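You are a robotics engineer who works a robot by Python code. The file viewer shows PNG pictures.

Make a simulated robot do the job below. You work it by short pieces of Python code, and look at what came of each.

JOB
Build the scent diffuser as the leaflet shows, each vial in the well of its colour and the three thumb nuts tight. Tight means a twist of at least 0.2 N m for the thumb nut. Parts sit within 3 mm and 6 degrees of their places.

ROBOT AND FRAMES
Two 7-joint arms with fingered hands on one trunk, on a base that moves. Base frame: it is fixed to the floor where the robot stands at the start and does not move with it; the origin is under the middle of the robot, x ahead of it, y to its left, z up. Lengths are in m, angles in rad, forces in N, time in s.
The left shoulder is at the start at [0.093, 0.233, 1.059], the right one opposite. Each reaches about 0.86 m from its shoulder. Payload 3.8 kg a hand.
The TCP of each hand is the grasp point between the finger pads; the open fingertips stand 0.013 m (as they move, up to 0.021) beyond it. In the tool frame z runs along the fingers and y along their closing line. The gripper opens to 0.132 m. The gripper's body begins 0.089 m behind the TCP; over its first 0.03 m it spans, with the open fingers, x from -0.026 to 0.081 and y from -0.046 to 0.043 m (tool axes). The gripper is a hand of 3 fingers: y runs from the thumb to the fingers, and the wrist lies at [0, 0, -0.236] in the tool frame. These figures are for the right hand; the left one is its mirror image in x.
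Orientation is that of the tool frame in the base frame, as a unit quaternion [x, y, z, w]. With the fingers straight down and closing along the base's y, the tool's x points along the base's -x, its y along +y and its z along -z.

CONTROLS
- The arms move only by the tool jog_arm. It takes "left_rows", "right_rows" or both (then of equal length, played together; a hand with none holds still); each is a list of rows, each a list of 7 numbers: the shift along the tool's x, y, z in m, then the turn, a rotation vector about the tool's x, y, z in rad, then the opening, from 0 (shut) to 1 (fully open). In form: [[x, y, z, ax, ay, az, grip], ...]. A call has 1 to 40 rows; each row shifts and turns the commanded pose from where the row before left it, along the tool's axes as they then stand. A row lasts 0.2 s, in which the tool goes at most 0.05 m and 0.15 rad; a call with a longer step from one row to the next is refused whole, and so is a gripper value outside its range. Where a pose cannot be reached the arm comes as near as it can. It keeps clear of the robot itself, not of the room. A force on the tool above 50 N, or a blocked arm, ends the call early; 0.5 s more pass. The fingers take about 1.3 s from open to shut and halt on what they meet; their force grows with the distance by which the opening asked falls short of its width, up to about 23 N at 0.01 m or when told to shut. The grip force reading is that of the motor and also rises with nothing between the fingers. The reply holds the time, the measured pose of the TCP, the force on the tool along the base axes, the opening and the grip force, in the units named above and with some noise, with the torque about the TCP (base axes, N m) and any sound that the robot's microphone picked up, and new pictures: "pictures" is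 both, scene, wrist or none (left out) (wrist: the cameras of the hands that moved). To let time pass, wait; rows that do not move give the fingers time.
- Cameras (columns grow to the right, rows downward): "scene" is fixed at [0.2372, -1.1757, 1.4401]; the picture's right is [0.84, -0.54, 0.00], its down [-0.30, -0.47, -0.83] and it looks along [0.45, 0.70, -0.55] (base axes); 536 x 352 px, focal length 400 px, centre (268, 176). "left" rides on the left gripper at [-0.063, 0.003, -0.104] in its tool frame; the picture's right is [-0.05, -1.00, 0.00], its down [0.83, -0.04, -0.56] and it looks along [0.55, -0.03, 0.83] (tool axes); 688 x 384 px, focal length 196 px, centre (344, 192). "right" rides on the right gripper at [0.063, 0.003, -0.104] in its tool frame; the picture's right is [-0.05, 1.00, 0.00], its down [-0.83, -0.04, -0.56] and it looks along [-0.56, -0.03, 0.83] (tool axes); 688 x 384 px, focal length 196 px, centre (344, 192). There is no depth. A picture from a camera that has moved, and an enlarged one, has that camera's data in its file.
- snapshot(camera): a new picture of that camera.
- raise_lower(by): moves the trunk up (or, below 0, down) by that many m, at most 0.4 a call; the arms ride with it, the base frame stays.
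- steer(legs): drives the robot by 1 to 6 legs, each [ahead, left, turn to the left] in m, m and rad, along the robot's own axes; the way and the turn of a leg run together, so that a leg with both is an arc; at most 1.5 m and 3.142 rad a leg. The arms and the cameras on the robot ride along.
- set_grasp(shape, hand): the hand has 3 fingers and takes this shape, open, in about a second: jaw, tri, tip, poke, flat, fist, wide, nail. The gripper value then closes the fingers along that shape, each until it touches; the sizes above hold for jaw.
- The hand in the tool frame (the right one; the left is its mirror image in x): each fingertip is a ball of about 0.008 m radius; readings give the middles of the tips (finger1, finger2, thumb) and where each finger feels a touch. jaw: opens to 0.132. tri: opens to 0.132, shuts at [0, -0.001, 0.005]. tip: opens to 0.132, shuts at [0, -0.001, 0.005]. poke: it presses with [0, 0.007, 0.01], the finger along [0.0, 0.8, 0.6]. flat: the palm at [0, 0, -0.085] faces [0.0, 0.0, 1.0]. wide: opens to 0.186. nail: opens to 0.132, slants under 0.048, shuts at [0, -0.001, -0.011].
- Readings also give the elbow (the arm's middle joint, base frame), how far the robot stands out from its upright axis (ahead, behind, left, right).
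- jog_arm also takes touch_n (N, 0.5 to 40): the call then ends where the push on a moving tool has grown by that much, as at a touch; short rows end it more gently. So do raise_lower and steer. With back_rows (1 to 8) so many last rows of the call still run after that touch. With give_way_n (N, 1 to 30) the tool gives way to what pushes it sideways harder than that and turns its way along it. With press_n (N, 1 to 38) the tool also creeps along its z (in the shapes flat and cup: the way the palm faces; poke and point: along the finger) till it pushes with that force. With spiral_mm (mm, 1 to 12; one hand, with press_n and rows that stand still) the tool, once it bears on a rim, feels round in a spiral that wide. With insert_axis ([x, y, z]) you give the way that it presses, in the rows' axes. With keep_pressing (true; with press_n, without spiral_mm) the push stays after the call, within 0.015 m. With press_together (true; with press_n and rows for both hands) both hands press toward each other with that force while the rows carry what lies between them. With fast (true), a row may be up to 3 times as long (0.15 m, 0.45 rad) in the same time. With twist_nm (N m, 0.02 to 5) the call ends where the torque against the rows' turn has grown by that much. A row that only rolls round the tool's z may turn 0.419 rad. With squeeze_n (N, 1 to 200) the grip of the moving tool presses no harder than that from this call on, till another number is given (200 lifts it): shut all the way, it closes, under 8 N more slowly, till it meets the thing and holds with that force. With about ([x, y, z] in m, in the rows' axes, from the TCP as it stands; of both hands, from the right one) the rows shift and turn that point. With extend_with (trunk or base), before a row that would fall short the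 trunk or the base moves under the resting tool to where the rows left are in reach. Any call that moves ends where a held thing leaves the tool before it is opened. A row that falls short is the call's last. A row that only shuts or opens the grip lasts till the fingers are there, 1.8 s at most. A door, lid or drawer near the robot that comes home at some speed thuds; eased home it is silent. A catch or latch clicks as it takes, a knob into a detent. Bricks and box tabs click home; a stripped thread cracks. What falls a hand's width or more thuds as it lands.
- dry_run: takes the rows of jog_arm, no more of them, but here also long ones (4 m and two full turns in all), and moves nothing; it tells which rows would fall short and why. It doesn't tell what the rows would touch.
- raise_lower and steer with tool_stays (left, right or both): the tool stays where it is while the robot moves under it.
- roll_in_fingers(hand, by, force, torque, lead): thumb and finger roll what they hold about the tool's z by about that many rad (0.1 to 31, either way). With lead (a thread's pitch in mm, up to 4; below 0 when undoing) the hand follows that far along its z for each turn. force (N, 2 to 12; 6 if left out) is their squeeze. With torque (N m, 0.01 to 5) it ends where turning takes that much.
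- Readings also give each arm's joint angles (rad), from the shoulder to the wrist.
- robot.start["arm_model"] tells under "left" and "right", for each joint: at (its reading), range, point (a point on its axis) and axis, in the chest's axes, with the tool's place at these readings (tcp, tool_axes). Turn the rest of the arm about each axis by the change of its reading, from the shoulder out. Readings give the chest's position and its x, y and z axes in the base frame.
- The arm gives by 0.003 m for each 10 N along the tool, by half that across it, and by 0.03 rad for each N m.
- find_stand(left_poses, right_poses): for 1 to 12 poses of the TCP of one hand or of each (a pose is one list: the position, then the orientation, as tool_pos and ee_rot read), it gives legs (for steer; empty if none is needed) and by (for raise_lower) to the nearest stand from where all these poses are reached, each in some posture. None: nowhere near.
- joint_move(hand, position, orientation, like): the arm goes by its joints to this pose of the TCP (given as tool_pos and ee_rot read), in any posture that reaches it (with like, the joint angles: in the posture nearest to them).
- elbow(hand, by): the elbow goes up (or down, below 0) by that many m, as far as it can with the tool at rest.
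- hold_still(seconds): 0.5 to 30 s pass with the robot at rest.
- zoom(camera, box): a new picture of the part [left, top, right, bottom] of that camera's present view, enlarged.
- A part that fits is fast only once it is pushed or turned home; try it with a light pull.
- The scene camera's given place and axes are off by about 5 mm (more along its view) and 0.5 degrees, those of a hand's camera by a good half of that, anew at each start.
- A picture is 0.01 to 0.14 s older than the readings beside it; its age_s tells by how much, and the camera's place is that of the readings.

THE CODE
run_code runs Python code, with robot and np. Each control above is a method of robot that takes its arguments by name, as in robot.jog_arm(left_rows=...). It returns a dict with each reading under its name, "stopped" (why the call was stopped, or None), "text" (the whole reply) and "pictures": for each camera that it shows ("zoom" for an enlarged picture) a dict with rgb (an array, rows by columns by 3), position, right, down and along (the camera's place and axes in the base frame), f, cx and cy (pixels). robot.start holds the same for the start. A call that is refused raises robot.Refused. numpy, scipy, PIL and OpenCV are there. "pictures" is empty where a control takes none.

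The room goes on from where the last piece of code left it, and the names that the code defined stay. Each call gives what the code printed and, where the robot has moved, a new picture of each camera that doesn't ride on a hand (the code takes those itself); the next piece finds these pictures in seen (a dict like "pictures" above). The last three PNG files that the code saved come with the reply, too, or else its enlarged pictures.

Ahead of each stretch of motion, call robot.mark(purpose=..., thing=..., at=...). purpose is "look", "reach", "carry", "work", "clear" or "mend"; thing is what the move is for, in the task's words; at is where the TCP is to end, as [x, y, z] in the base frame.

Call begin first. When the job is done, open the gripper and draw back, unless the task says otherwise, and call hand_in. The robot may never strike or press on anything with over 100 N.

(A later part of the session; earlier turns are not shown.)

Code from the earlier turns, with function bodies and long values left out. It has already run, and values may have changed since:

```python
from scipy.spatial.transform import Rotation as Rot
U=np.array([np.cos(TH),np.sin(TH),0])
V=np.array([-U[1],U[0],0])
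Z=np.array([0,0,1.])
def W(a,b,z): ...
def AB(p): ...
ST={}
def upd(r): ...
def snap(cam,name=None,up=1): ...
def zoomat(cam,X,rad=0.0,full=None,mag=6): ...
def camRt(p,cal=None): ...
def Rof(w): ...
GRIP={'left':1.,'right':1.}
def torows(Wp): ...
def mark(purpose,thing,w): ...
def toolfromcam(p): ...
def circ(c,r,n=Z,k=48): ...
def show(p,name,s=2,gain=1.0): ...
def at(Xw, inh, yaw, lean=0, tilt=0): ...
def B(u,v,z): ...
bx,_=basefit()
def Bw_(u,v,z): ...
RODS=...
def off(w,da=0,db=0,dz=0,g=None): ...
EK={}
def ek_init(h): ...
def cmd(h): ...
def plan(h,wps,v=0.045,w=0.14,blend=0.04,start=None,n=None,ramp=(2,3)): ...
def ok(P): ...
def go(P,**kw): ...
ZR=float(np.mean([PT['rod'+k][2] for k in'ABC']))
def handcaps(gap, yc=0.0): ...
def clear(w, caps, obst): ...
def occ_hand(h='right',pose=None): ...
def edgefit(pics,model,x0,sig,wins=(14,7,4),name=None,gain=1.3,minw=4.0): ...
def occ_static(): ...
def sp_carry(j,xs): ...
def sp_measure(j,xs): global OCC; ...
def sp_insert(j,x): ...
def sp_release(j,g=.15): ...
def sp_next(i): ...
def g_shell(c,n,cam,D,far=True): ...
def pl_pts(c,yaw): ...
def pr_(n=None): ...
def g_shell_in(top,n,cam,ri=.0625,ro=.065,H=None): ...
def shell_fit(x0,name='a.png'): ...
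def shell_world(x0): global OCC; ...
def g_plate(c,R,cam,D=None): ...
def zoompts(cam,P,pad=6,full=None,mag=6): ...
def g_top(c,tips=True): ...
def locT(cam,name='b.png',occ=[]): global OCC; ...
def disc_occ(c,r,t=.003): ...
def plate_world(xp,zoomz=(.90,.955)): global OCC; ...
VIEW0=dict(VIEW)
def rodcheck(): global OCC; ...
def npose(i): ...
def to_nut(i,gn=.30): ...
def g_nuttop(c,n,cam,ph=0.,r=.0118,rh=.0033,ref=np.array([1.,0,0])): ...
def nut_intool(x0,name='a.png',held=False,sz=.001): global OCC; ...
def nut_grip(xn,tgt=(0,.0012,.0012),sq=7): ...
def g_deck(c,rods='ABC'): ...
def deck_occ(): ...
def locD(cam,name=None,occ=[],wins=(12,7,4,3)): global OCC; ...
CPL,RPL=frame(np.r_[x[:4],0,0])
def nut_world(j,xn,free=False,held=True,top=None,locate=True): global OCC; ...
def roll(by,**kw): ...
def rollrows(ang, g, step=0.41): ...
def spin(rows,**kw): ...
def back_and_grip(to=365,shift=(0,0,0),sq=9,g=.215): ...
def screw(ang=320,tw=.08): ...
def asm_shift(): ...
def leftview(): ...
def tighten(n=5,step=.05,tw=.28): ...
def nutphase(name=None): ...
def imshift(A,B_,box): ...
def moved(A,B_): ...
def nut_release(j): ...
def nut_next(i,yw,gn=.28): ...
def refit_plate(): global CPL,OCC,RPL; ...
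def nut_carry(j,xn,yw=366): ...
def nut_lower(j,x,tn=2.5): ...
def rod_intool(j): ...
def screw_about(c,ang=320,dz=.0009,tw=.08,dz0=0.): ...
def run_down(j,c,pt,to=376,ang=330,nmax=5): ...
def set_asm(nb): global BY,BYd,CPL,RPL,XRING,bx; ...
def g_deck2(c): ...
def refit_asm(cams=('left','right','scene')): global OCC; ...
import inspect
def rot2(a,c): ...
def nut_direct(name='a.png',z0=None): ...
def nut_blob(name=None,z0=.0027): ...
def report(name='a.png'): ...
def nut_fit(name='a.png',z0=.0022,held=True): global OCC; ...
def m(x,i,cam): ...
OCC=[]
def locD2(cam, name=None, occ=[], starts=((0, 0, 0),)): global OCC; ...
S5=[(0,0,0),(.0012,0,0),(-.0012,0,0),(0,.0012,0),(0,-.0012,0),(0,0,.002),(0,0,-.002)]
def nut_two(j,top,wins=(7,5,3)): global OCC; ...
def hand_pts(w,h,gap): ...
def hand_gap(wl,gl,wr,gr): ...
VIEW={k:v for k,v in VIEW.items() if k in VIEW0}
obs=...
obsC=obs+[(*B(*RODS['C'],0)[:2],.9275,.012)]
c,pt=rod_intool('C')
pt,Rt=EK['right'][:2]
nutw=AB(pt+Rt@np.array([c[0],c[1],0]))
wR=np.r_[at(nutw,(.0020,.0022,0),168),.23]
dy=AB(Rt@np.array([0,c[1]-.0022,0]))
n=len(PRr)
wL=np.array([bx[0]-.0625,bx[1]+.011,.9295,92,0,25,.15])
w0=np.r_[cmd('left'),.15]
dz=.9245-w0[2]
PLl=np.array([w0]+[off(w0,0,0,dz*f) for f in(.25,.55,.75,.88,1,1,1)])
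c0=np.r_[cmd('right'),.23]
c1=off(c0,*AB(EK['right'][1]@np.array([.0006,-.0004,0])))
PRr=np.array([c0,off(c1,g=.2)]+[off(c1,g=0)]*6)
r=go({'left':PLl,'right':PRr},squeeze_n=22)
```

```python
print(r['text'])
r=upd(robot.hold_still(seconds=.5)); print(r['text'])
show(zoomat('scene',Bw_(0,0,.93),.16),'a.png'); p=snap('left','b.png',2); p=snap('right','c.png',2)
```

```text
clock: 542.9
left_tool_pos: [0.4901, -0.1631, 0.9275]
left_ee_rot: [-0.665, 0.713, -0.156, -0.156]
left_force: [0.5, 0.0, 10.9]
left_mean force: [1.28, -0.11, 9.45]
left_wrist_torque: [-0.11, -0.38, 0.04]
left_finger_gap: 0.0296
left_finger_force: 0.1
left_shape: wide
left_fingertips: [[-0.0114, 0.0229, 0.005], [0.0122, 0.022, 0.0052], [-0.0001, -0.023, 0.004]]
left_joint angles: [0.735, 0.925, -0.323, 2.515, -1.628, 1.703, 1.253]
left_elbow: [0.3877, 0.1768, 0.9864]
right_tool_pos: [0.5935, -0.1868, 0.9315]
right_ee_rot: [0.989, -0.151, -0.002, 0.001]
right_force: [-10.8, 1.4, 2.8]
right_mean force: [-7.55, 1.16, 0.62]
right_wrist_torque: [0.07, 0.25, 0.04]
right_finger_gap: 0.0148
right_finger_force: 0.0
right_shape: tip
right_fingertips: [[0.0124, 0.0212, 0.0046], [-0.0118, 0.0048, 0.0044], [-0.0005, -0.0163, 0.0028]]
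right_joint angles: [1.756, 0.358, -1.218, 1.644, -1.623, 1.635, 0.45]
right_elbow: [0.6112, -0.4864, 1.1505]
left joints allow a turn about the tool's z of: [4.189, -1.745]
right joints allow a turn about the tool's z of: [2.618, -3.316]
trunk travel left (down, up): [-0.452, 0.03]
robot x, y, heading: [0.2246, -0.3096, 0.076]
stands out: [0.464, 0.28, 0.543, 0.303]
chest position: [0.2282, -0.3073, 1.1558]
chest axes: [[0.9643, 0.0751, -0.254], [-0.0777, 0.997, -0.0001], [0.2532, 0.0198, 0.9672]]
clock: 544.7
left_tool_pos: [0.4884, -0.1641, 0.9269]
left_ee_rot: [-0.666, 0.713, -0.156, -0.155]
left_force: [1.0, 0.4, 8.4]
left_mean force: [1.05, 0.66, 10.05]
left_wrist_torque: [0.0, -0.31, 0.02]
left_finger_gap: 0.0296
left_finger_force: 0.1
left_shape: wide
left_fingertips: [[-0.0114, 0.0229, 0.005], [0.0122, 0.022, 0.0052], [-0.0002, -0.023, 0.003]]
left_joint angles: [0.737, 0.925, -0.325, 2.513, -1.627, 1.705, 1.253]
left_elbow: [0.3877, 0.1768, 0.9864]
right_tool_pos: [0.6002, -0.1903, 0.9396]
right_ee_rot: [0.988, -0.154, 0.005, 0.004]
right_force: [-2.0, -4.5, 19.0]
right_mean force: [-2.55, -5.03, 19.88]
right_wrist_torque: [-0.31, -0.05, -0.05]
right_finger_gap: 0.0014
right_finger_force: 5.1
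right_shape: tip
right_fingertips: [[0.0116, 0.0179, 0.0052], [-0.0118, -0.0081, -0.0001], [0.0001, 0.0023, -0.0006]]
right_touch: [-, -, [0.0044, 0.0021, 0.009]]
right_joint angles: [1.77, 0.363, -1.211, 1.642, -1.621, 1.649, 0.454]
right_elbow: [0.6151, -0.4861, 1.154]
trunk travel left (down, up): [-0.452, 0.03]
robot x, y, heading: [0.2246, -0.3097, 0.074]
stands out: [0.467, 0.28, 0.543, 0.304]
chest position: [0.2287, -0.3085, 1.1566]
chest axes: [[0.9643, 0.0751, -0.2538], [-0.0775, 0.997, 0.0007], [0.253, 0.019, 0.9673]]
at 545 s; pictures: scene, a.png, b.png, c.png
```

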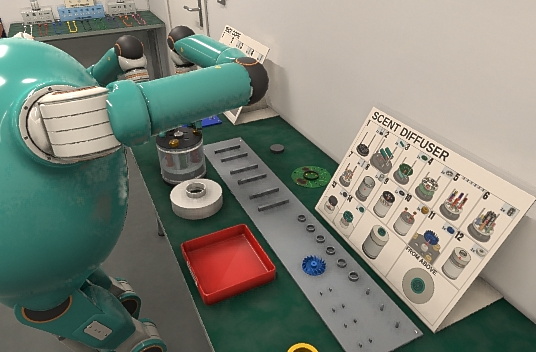

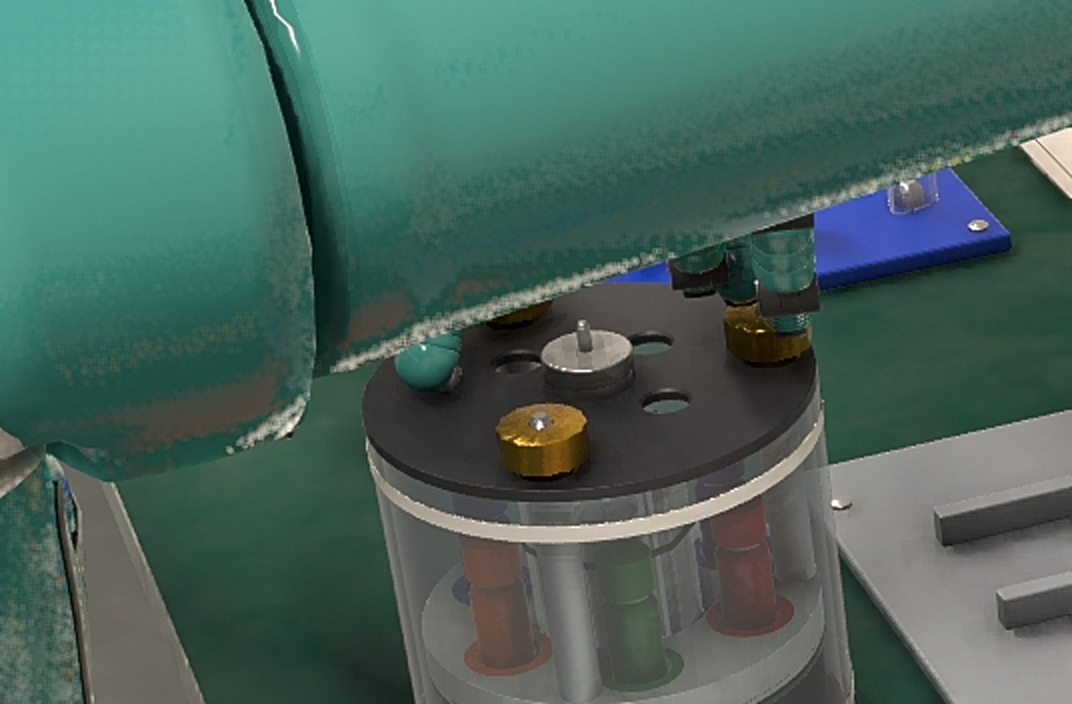

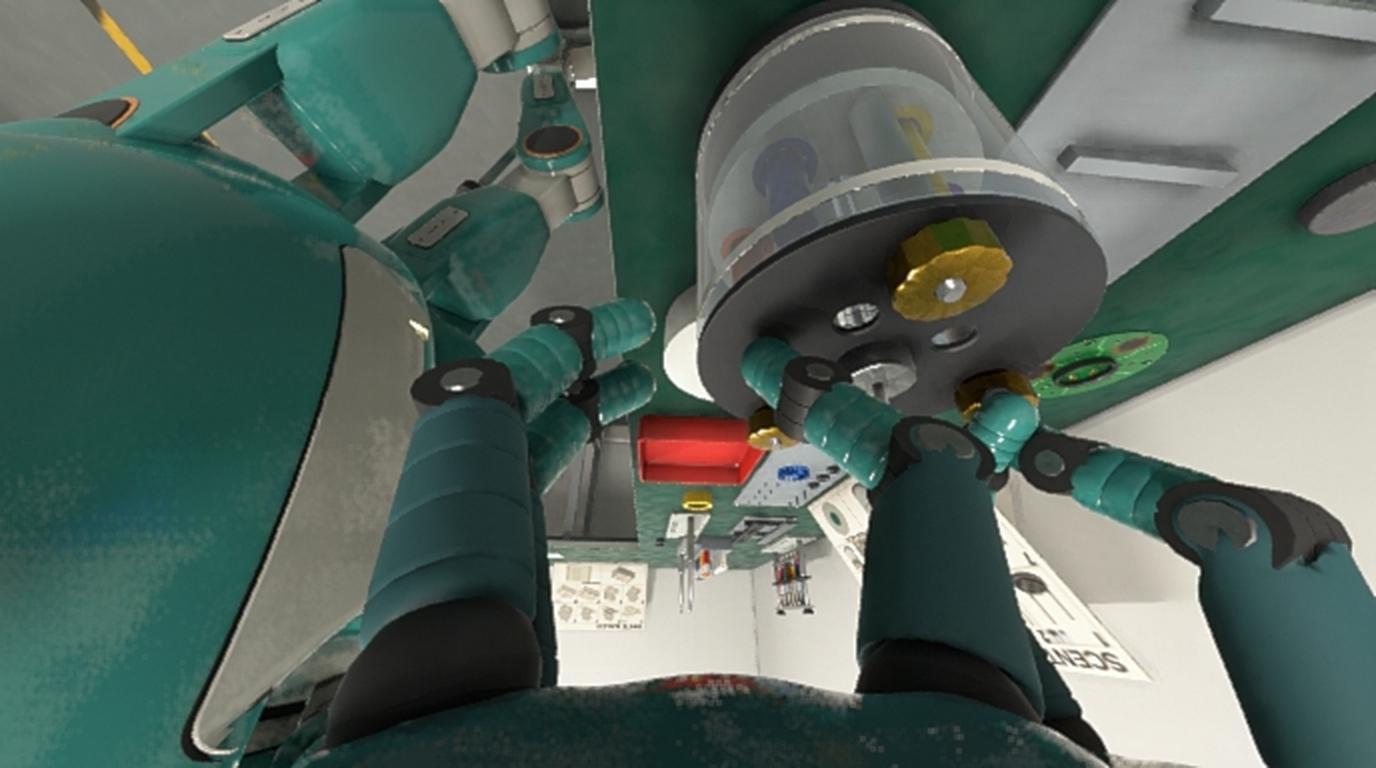

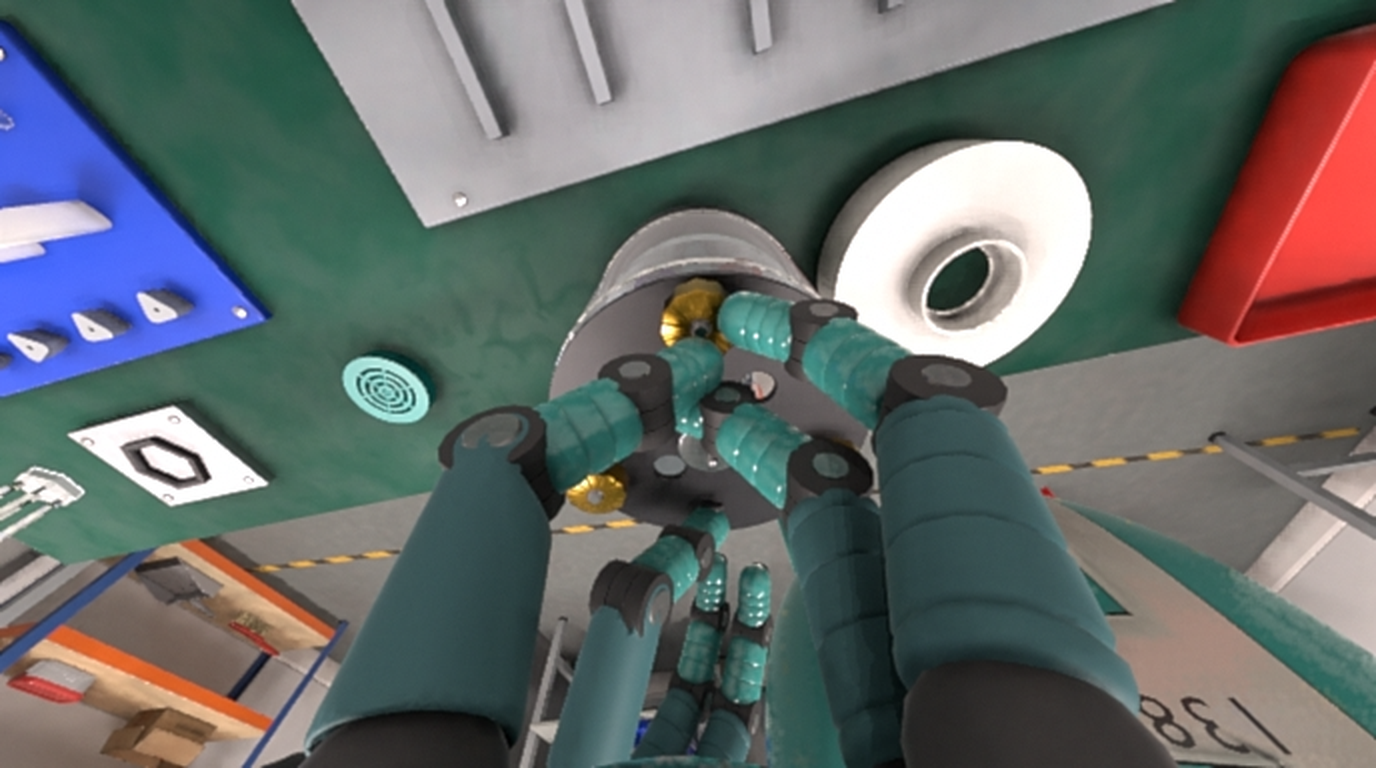

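```python
mark('mend','thumb nut',c1)
EK['right'][0]=W(*c1[:3]); EK['right'][1]=Rof(c1); EK['right'][2]=np.diag([.0007**2]*3+[.004**2]*3); GRIP['right']=0
w0=np.r_[c1[:6],0]
r=go({'right':np.array([w0,off(w0,0,0,.009,0),off(w0,0,0,.0155,.12),off(w0,0,0,.016,.27),off(w0,0,0,.016,.27),off(w0,0,0,.016,.27)])})
print(ST['right_fingertips'],ST['left_mean force'],ST['right_mean force'])
refit_asm(wins=(12,8,5,3),sy=.02); print(bx)
```

```text
right at [  0.6173  -0.1244   0.9481 168.2814   0.1485   0.2088] F [-0.5  0.4  0.2] T [-0.03, -0.05, 0.02] gap 0.0345 gf 0.1 q [1.78, 0.37, -1.197, 1.644, -1.607, 1.655, 0.452]
t 546.4 ['left_mean force: [0.53, 0.12, 7.43]', 'right_mean force: [0.19, 0.08, 0.06]']
[[0.0126, 0.0254, 0.0061], [-0.0125, 0.0255, 0.0046], [0.001, -0.0278, 0.0038]] [0.53, 0.12, 7.43] [0.19, 0.08, 0.06]
moved [ 3.38 -1.36] -3.25 [-0.5 -0.  -0.8  0.1 -0.9  0.7  0.1  0.1  0.2] (0.63, 0.49, [260, 207, 252])
[ 0.5688 -0.1239 -0.1554]
at 547 s; pictures: scene, a.png, b.png, c.png
```

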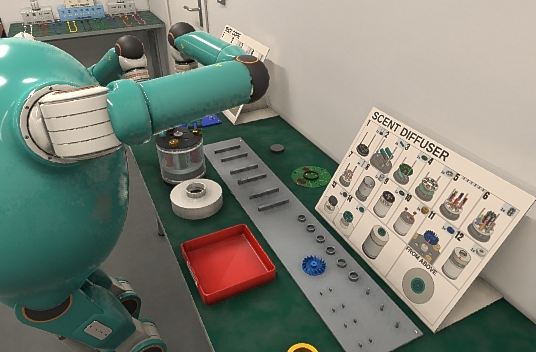

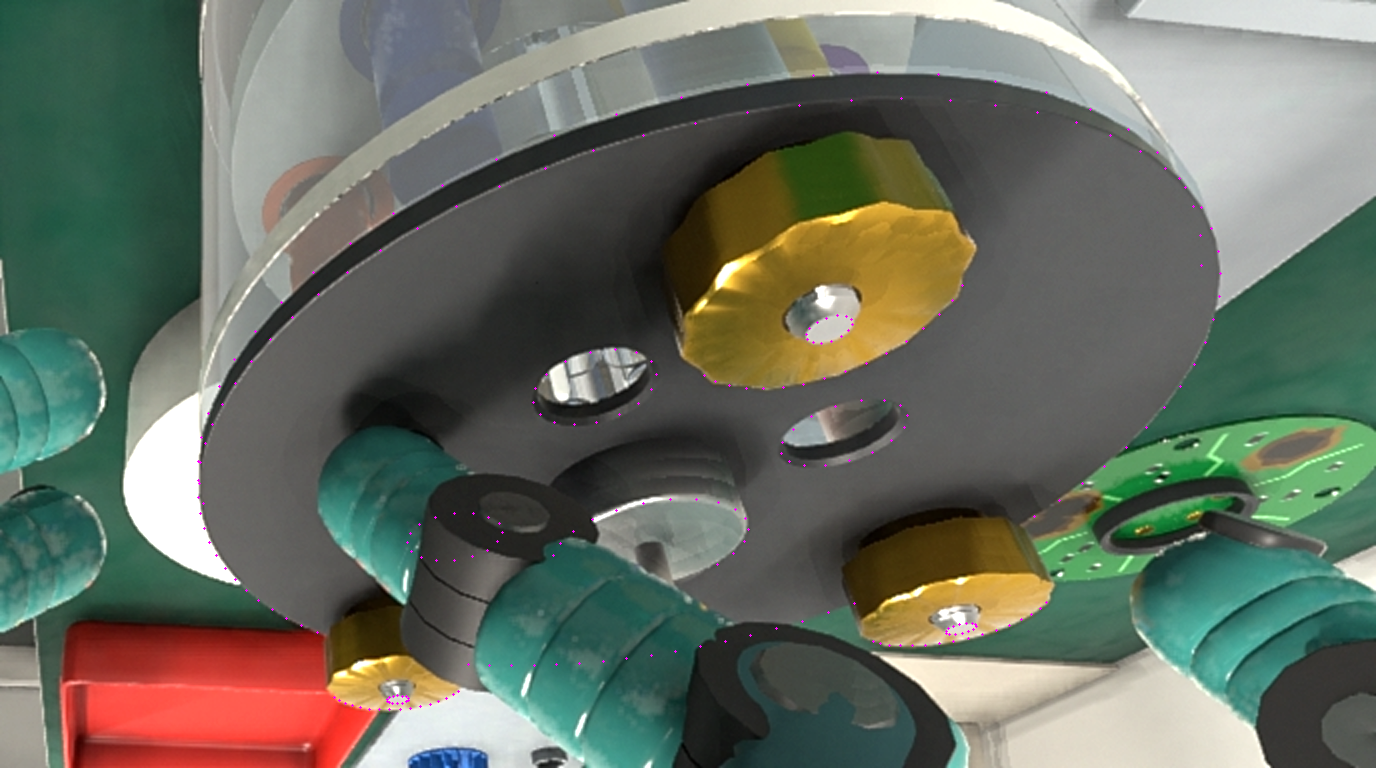

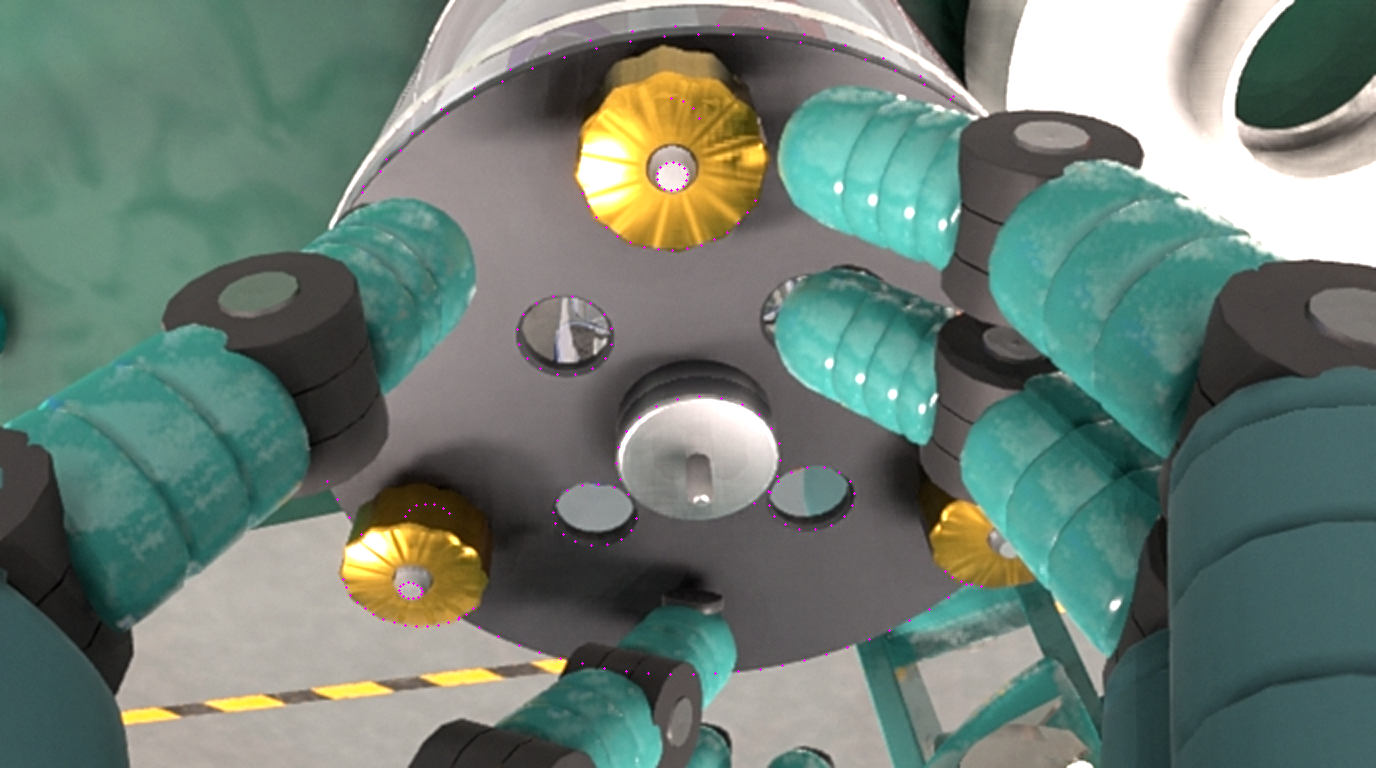

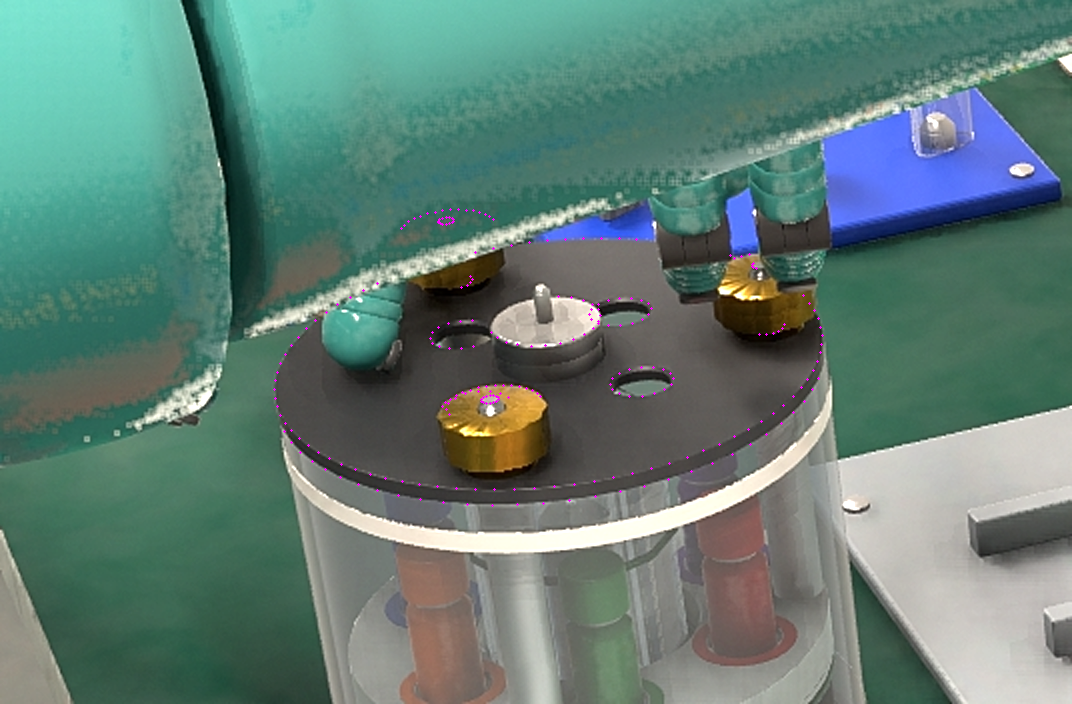

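```python
prr=locD2('right',None,[],S5); pt,Rt=toolfromcam(prr); c=(Bw_(*RODS['C'],ZR)-pt)@Rt; print(c,pt)
w0=np.r_[cmd('right'),.27]; d=AB(EK['right'][1]@(c-np.array([.0008,.0022,-.0003]))); w1=off(w0,*d); w1[4:6]=0; print(d)
r=go({'right':np.array([w0,off(w0,d[0]*.8,d[1]*.8,d[2]*.25),off(w0,d[0],d[1],d[2]*.65,.26),off(w1,g=.24),off(w1,g=.23)])})
prr=locD2('right',None,[],S5); pt,Rt=toolfromcam(prr); c=(Bw_(*RODS['C'],ZR)-pt)@Rt; print(c,pt)
cb=nut_blob('a.png')
```

```text
view right [-1.95 -0.76 -0.63  3.37 -1.21 -4.4 ] [0.29 0.3  0.25 1.72 1.67 1.68] (0.57, 0.51, [217])
[0.0036 0.0075 0.0176] [ 0.6016 -0.1879  0.9477]
[ 0.0017 -0.0057 -0.0179]
right at [  0.6178  -0.132    0.929  168.2814   0.1485   0.2088] F [-0.8  0.5  0.2] T [-0.01, 0.01, 0.0] gap 0.0306 gf 0.1 q [1.747, 0.382, -1.22, 1.665, -1.635, 1.632, 0.45]
t 553.4 ['left_touch: [-, -, [-0.0053, -0.0247, 0.0127]]']
view right [-1.66 -0.05  0.33  1.9  -0.83  2.81] [0.27 0.26 0.3  1.77 1.72 1.5 ] (0.33, 0.59, [225])
[ 0.0027  0.0029 -0.0017] [ 0.6013 -0.1925  0.9284]
nut in hand [-0.0024  0.0024  0.0027] 18
at 556 s; pictures: scene, a.png
```

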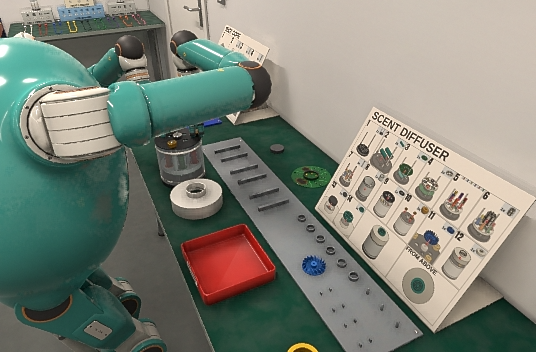

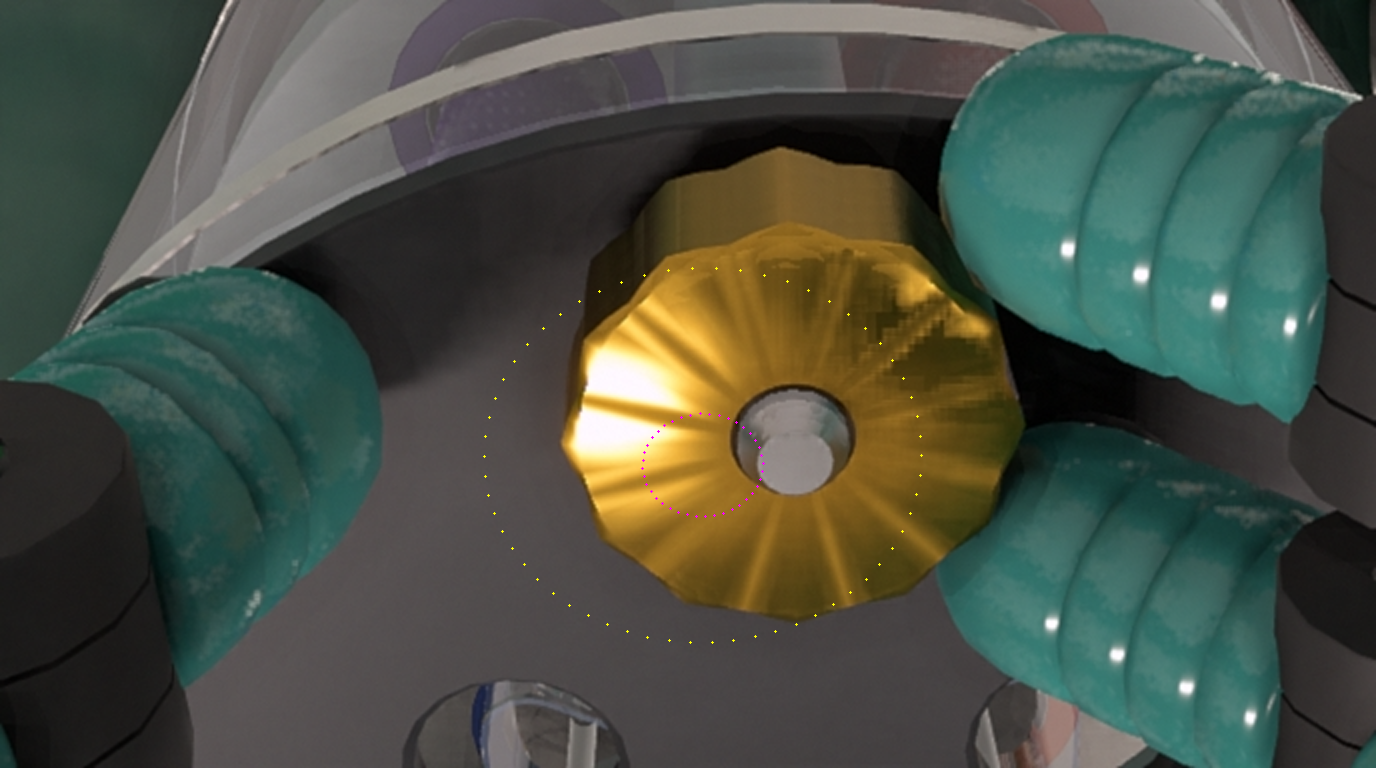

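```python
w0=np.r_[cmd('left'),.15]; mark('mend','diffuser creeping under the holding thumb',off(w0,dz=.03))
r=upd(robot.jog_arm(left_rows=torows(np.array([w0,off(w0,0,0,.012),off(w0,0,0,.026),off(w0,0,0,.034)])))); ek_init('left'); print(r['text'])
pr=nutphase('a.png'); show(zoomat('scene',Bw_(0,0,.87),.12),'b.png')
```

```text
clock: 557.2
left_tool_pos: [0.4877, -0.1647, 0.9577]
left_ee_rot: [-0.667, 0.711, -0.153, -0.158]
left_force: [0.4, -0.1, -0.1]
left_wrist_torque: [0.0, 0.01, 0.01]
left_finger_gap: 0.0287
left_finger_force: 0.1
left_shape: wide
left_fingertips: [[-0.0114, 0.0229, 0.005], [0.0122, 0.022, 0.0052], [0.0004, -0.0235, 0.0042]]
left_joint angles: [0.796, 0.817, -0.213, 2.512, -1.539, 1.869, 1.333]
left_elbow: [0.4149, 0.1452, 0.9764]
right_tool_pos: [0.6011, -0.1958, 0.9292]
right_ee_rot: [0.988, -0.154, 0.002, -0.001]
right_force: [-0.5, 0.2, 0.6]
right_wrist_torque: [-0.02, 0.02, -0.04]
right_finger_gap: 0.03
right_finger_force: 0.0
right_shape: tip
right_fingertips: [[0.0122, 0.023, 0.0054], [-0.0124, 0.0226, 0.0044], [0.0001, -0.0234, 0.0048]]
right_joint angles: [1.749, 0.382, -1.22, 1.665, -1.635, 1.632, 0.45]
right_elbow: [0.6132, -0.4948, 1.1484]
left joints allow a turn about the tool's z of: [4.189, -1.571]
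trunk travel left (down, up): [-0.452, 0.03]
robot x, y, heading: [0.2246, -0.3096, 0.074]
stands out: [0.469, 0.28, 0.516, 0.307]
chest position: [0.2297, -0.3079, 1.156]
chest axes: [[0.9639, 0.075, -0.2555], [-0.0776, 0.997, 0.0], [0.2548, 0.0198, 0.9668]]
at 557 s; pictures: scene, a.png, b.png
```

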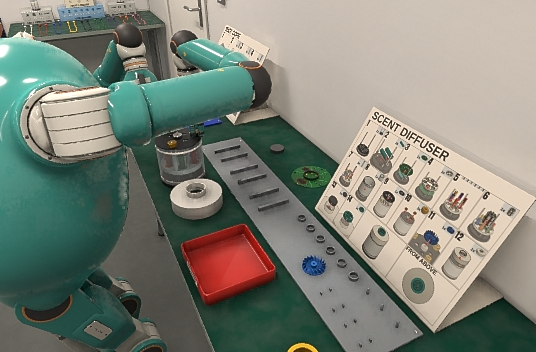

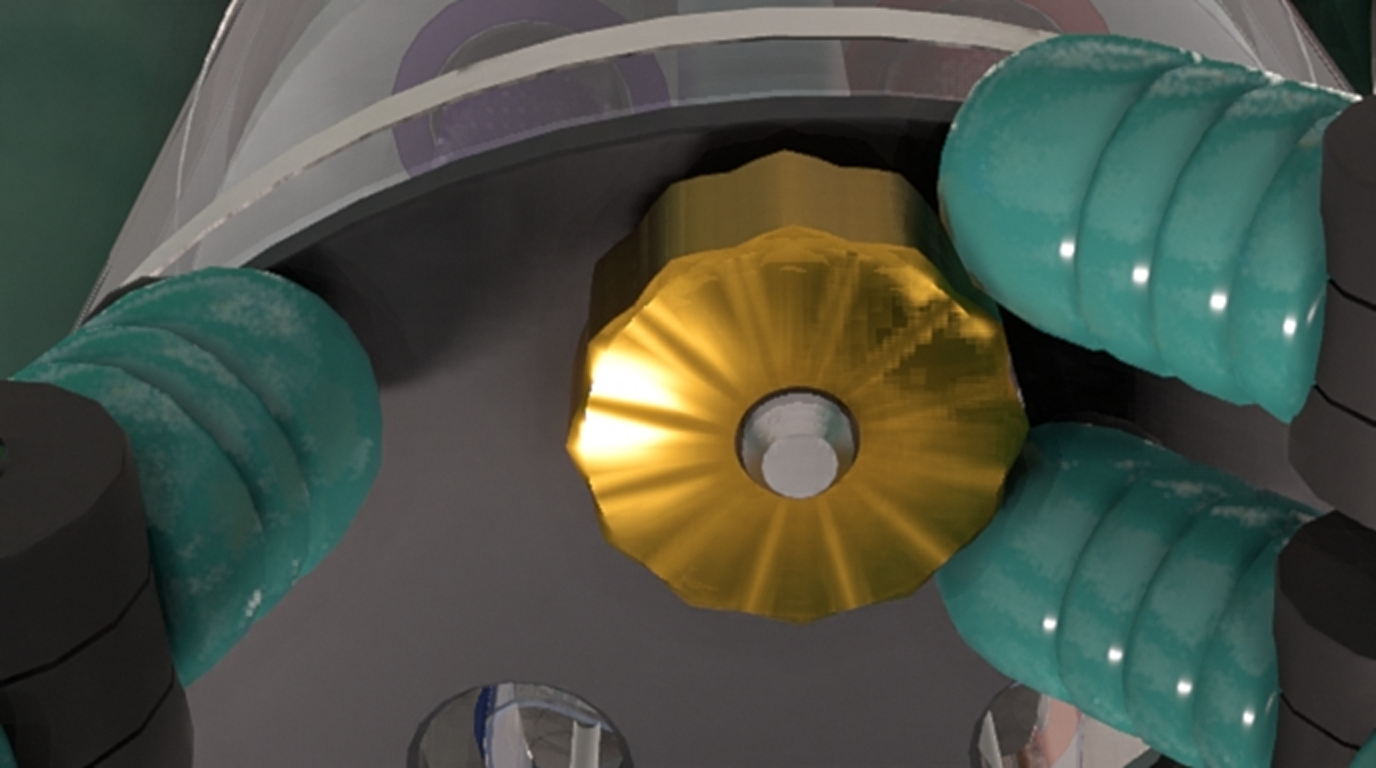

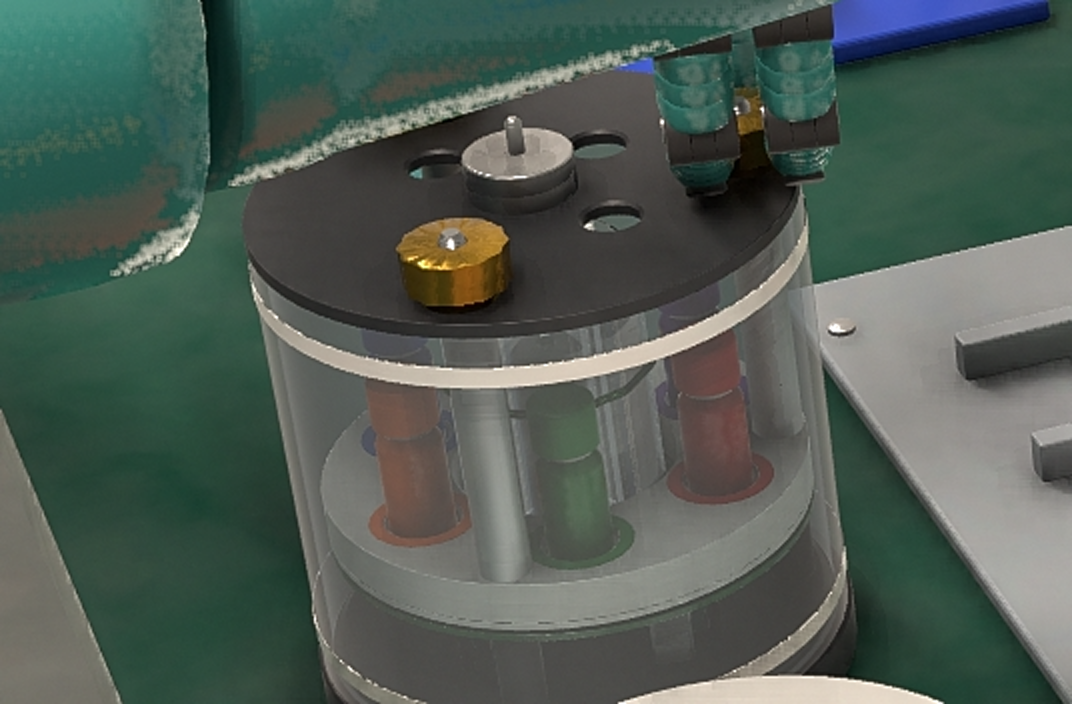

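```python
exec(inspect.getsource(nut_blob).replace("np.arange(-.006,.0061,.0002)","np.arange(-.007,.0091,.0002)").replace("np.arange(-.004,.0061,.0002)","np.arange(-.004,.0091,.0002)"))
cb=nut_blob(None,z0=.002)
def asm_search():
    # coarse place of the diffuser by the plate's holes and rim, then the fine fit
    global OCC
    VIEW_keep={k:v for k,v in VIEW.items() if k in VIEW0}; VIEW.clear(); VIEW.update(VIEW_keep)
    pts=np.vstack([circ(CPL-Z*.005,.072,Z,16),circ(CPL+Z*.018,.06,Z,16)]); pics=[zoompts(c,pts) for c in('left','right','scene')]
    OCC=occ_hand(); G=[g_deck2(camRt(p)[1]) for p in pics]; c0=Bw_(0,0,0); best=None
    def m(x,i,cam):
        P,N,T_=G[i]; R=Rot.from_euler('z',x[2]).as_matrix(); return (P-c0)@R.T+c0+U*x[0]+V*x[1]+x[3+3*i:6+3*i],N,T_
    for dy in(-.1,-.07,-.035,0,.035,.07):
        o=edgefit(pics,m,np.r_[0,0,dy,np.zeros(9)],[.003,.003,.02]+[.0008]*6+[.0003]*3,wins=(16,11,7,5,3),minw=1.2)
        if best is None or o[2][0]>best[2][0]: best=o
    OCC=[]; print(best[0][:3],best[2]); set_asm(bx+best[0][:3]); refit_asm(wins=(5,4,3)); print(bx)
asm_search()
```

```text
nut in hand [-0.0006  0.0076  0.002 ] 83
[-0.0034 -0.0037 -0.0467] (0.6, 0.52, [336, 260, 301])
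moved [-0.08 -0.08] 0.08 [-0.1 -0.7  0.4  0.1  0.6 -0.1 -0.   0.  -0. ] (0.68, 0.5, [265, 207, 238])
[ 0.5653 -0.1277 -0.2006]
at 557 s; pictures: a.png, b.png, c.png
```

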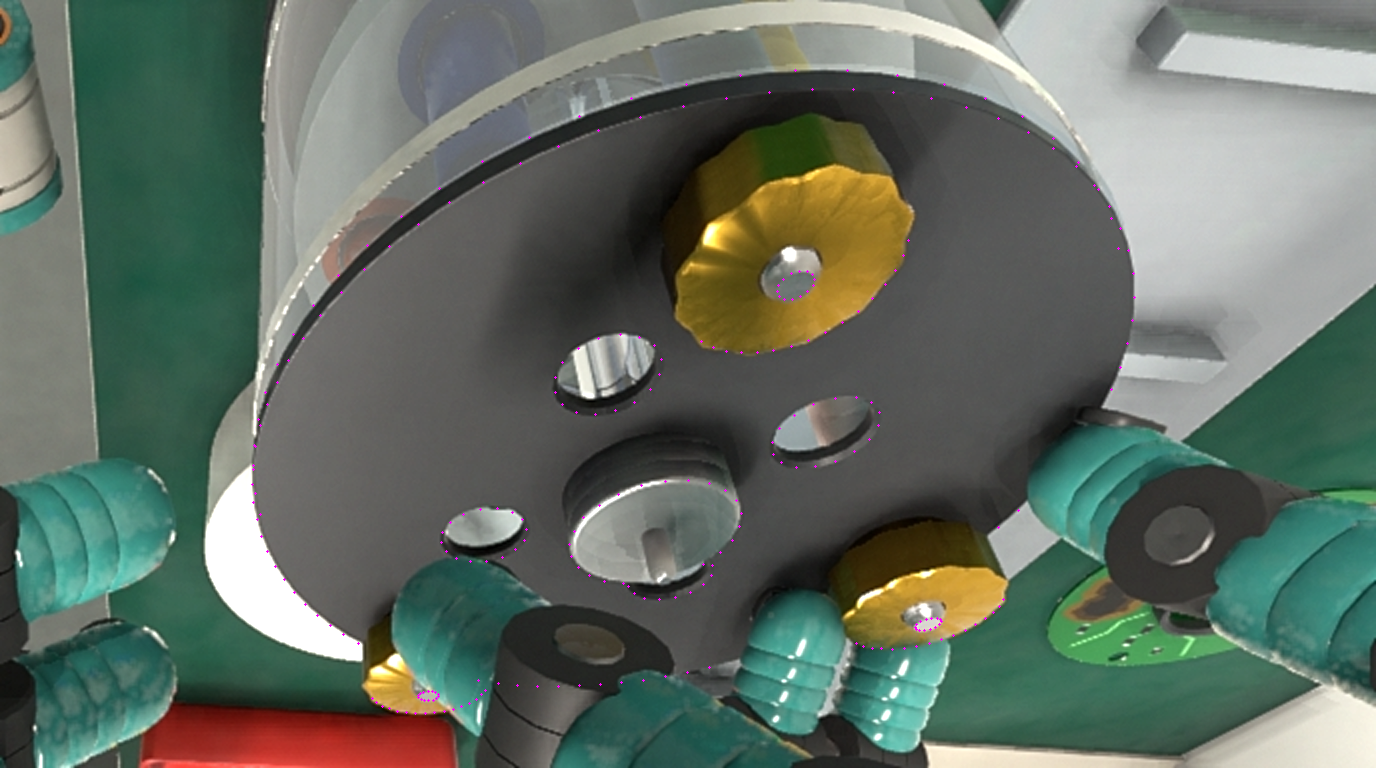

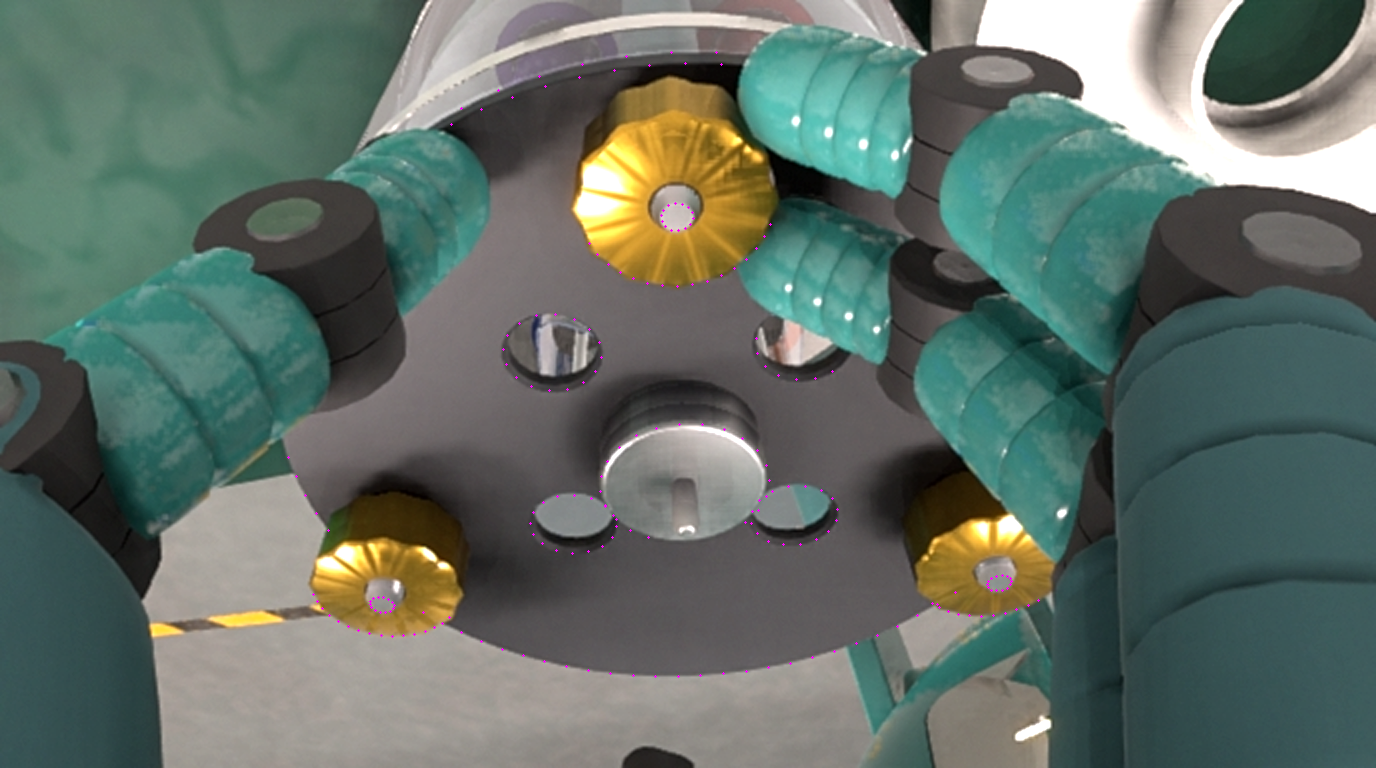

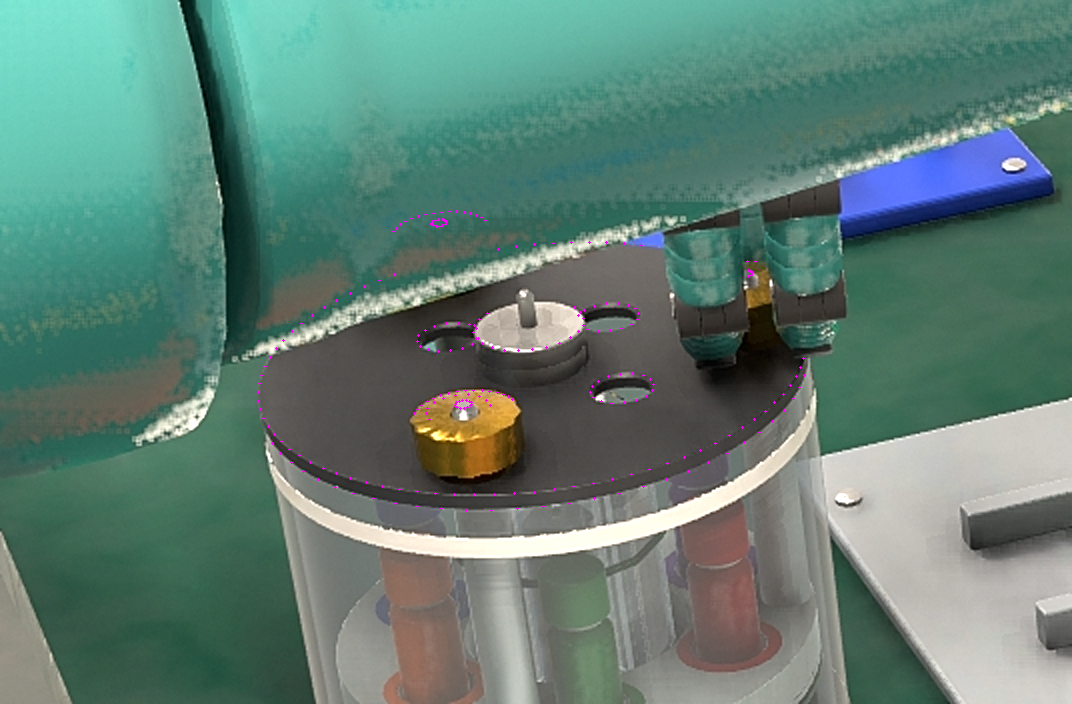

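```python
mark('work','thumb nut',B(*RODS['C'],.9296))
r=spin([[-.0012,.003,-.0003,0,0,0,.23],[-.0011,.0024,-.0002,0,0,0,.22]])
cb=nut_blob(None); sh=(cb[0]-.0013,cb[1]-.0022)
assert max(map(abs,sh))<.002
r=spin([[float(sh[0]),float(sh[1]),0,0,0,0,.2]]+[[0,0,0,0,0,0,0]]*4,squeeze_n=12)
print(np.array(ST['right_mean force'])@EK['right'][1]); cb=report()
```

```text
right at [  0.6141  -0.1358   0.9301 168.2814   0.1485   0.2088] F [ 0.6 -0.  -0.2] T [0.01, 0.0, 0.0] gap 0.0296 gf 0.0 q [1.744, 0.396, -1.218, 1.695, -1.634, 1.634, 0.466]
t 558.0 []
nut in hand [0.0016 0.0018 0.0027] 93
right at [  0.6156  -0.1364   0.9298 168.2812   0.0353   0.2265] F [ 0.1  0.1 -0.1] T [-0.02, 0.0, -0.01] gap 0.018 gf 8.8 q [1.745, 0.393, -1.218, 1.689, -1.634, 1.634, 0.463]
t 560.0 ['left_mean force: [-0.08, -0.25, -0.17]', 'right_mean force: [-0.2, -0.08, 0.09]', 'right_touch: [[0.0069, 0.0144, 0.0058], [-0.0073, 0.0102, 0.0046], [0.001, -0.0091, 0.0032]]']
[-0.1659  0.1371 -0.0905]
F tool [ 0.1 -0.1  0.1] Tz -0.01 [[0.0125, 0.0171, 0.0056], [-0.0117, 0.0144, 0.0048], [0.0001, -0.0166, 0.0028]] left [-0.1, -0.2, 0.0] [-0.0114, 0.0229, 0.005] [0.4879, -0.1647, 0.9581]
nut in hand [0.0012 0.0028 0.0027] 88
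at 560 s; pictures: scene, a.png
```

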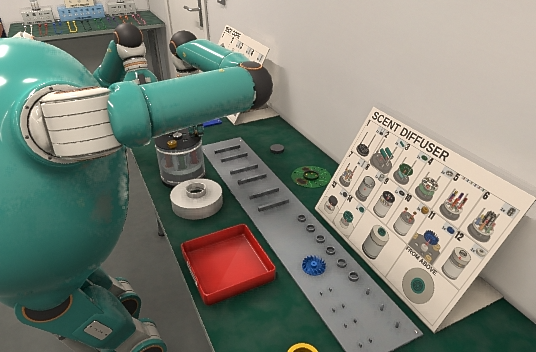

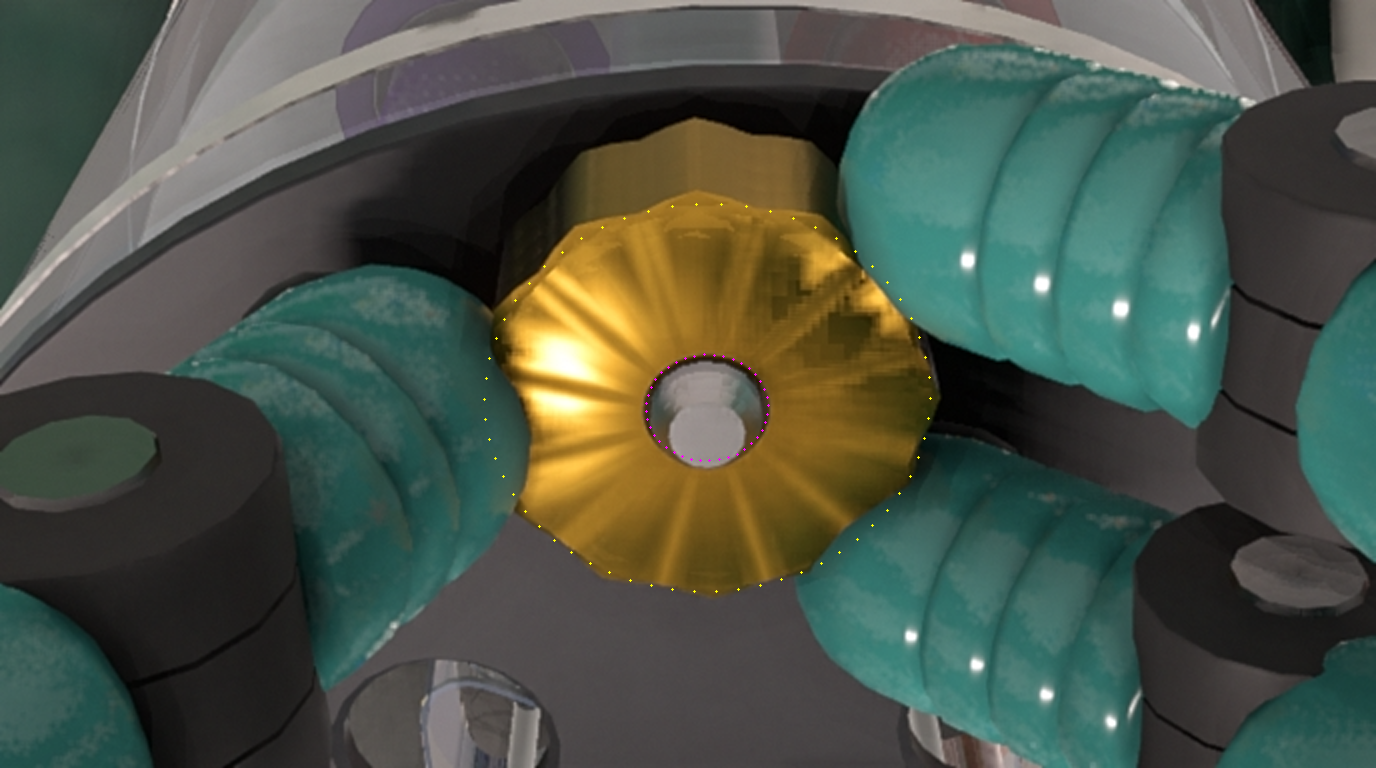

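```python
def twist_step(c,n=3,d=.07,extra=(0,0),tw=.2):
    c=np.array([c[0],c[1],0]); s=c-Rot.from_rotvec([0,0,d]).apply(c)
    r=spin([[float(s[0]+extra[0]/n),float(s[1]+extra[1]/n),0,0,0,d,0]]*n,squeeze_n=22,twist_nm=tw)
    F=np.array(ST['right_force'])@EK['right'][1]; cb=report(); return r,F,cb
r,F,cb=twist_step(cb,n=4)
```

```text
right at [  0.6147  -0.1344   0.9294 152.3928   0.2195  -0.0663] F [-3.9  1.9  0.1] T [-0.01, 0.01, 0.12] gap 0.0157 gf 22.3 q [1.738, 0.391, -1.211, 1.686, -1.634, 1.634, 0.735]
t 561.5 ['right_touch: [[0.0094, 0.0133, 0.005], [-0.0059, 0.0096, 0.0039], [0.0019, -0.0086, 0.003]]']
F tool [-4.4  0.1 -0.1] Tz 0.12 [[0.0125, 0.0171, 0.0056], [-0.0123, 0.0116, 0.004], [-0.0005, -0.0139, 0.0026]] left [0.0, -0.4, 0.0] [-0.0114, 0.0229, 0.005] [0.4876, -0.1644, 0.9581]
nut in hand [0.0036 0.003  0.0027] 138
at 561 s; pictures: scene, a.png
```

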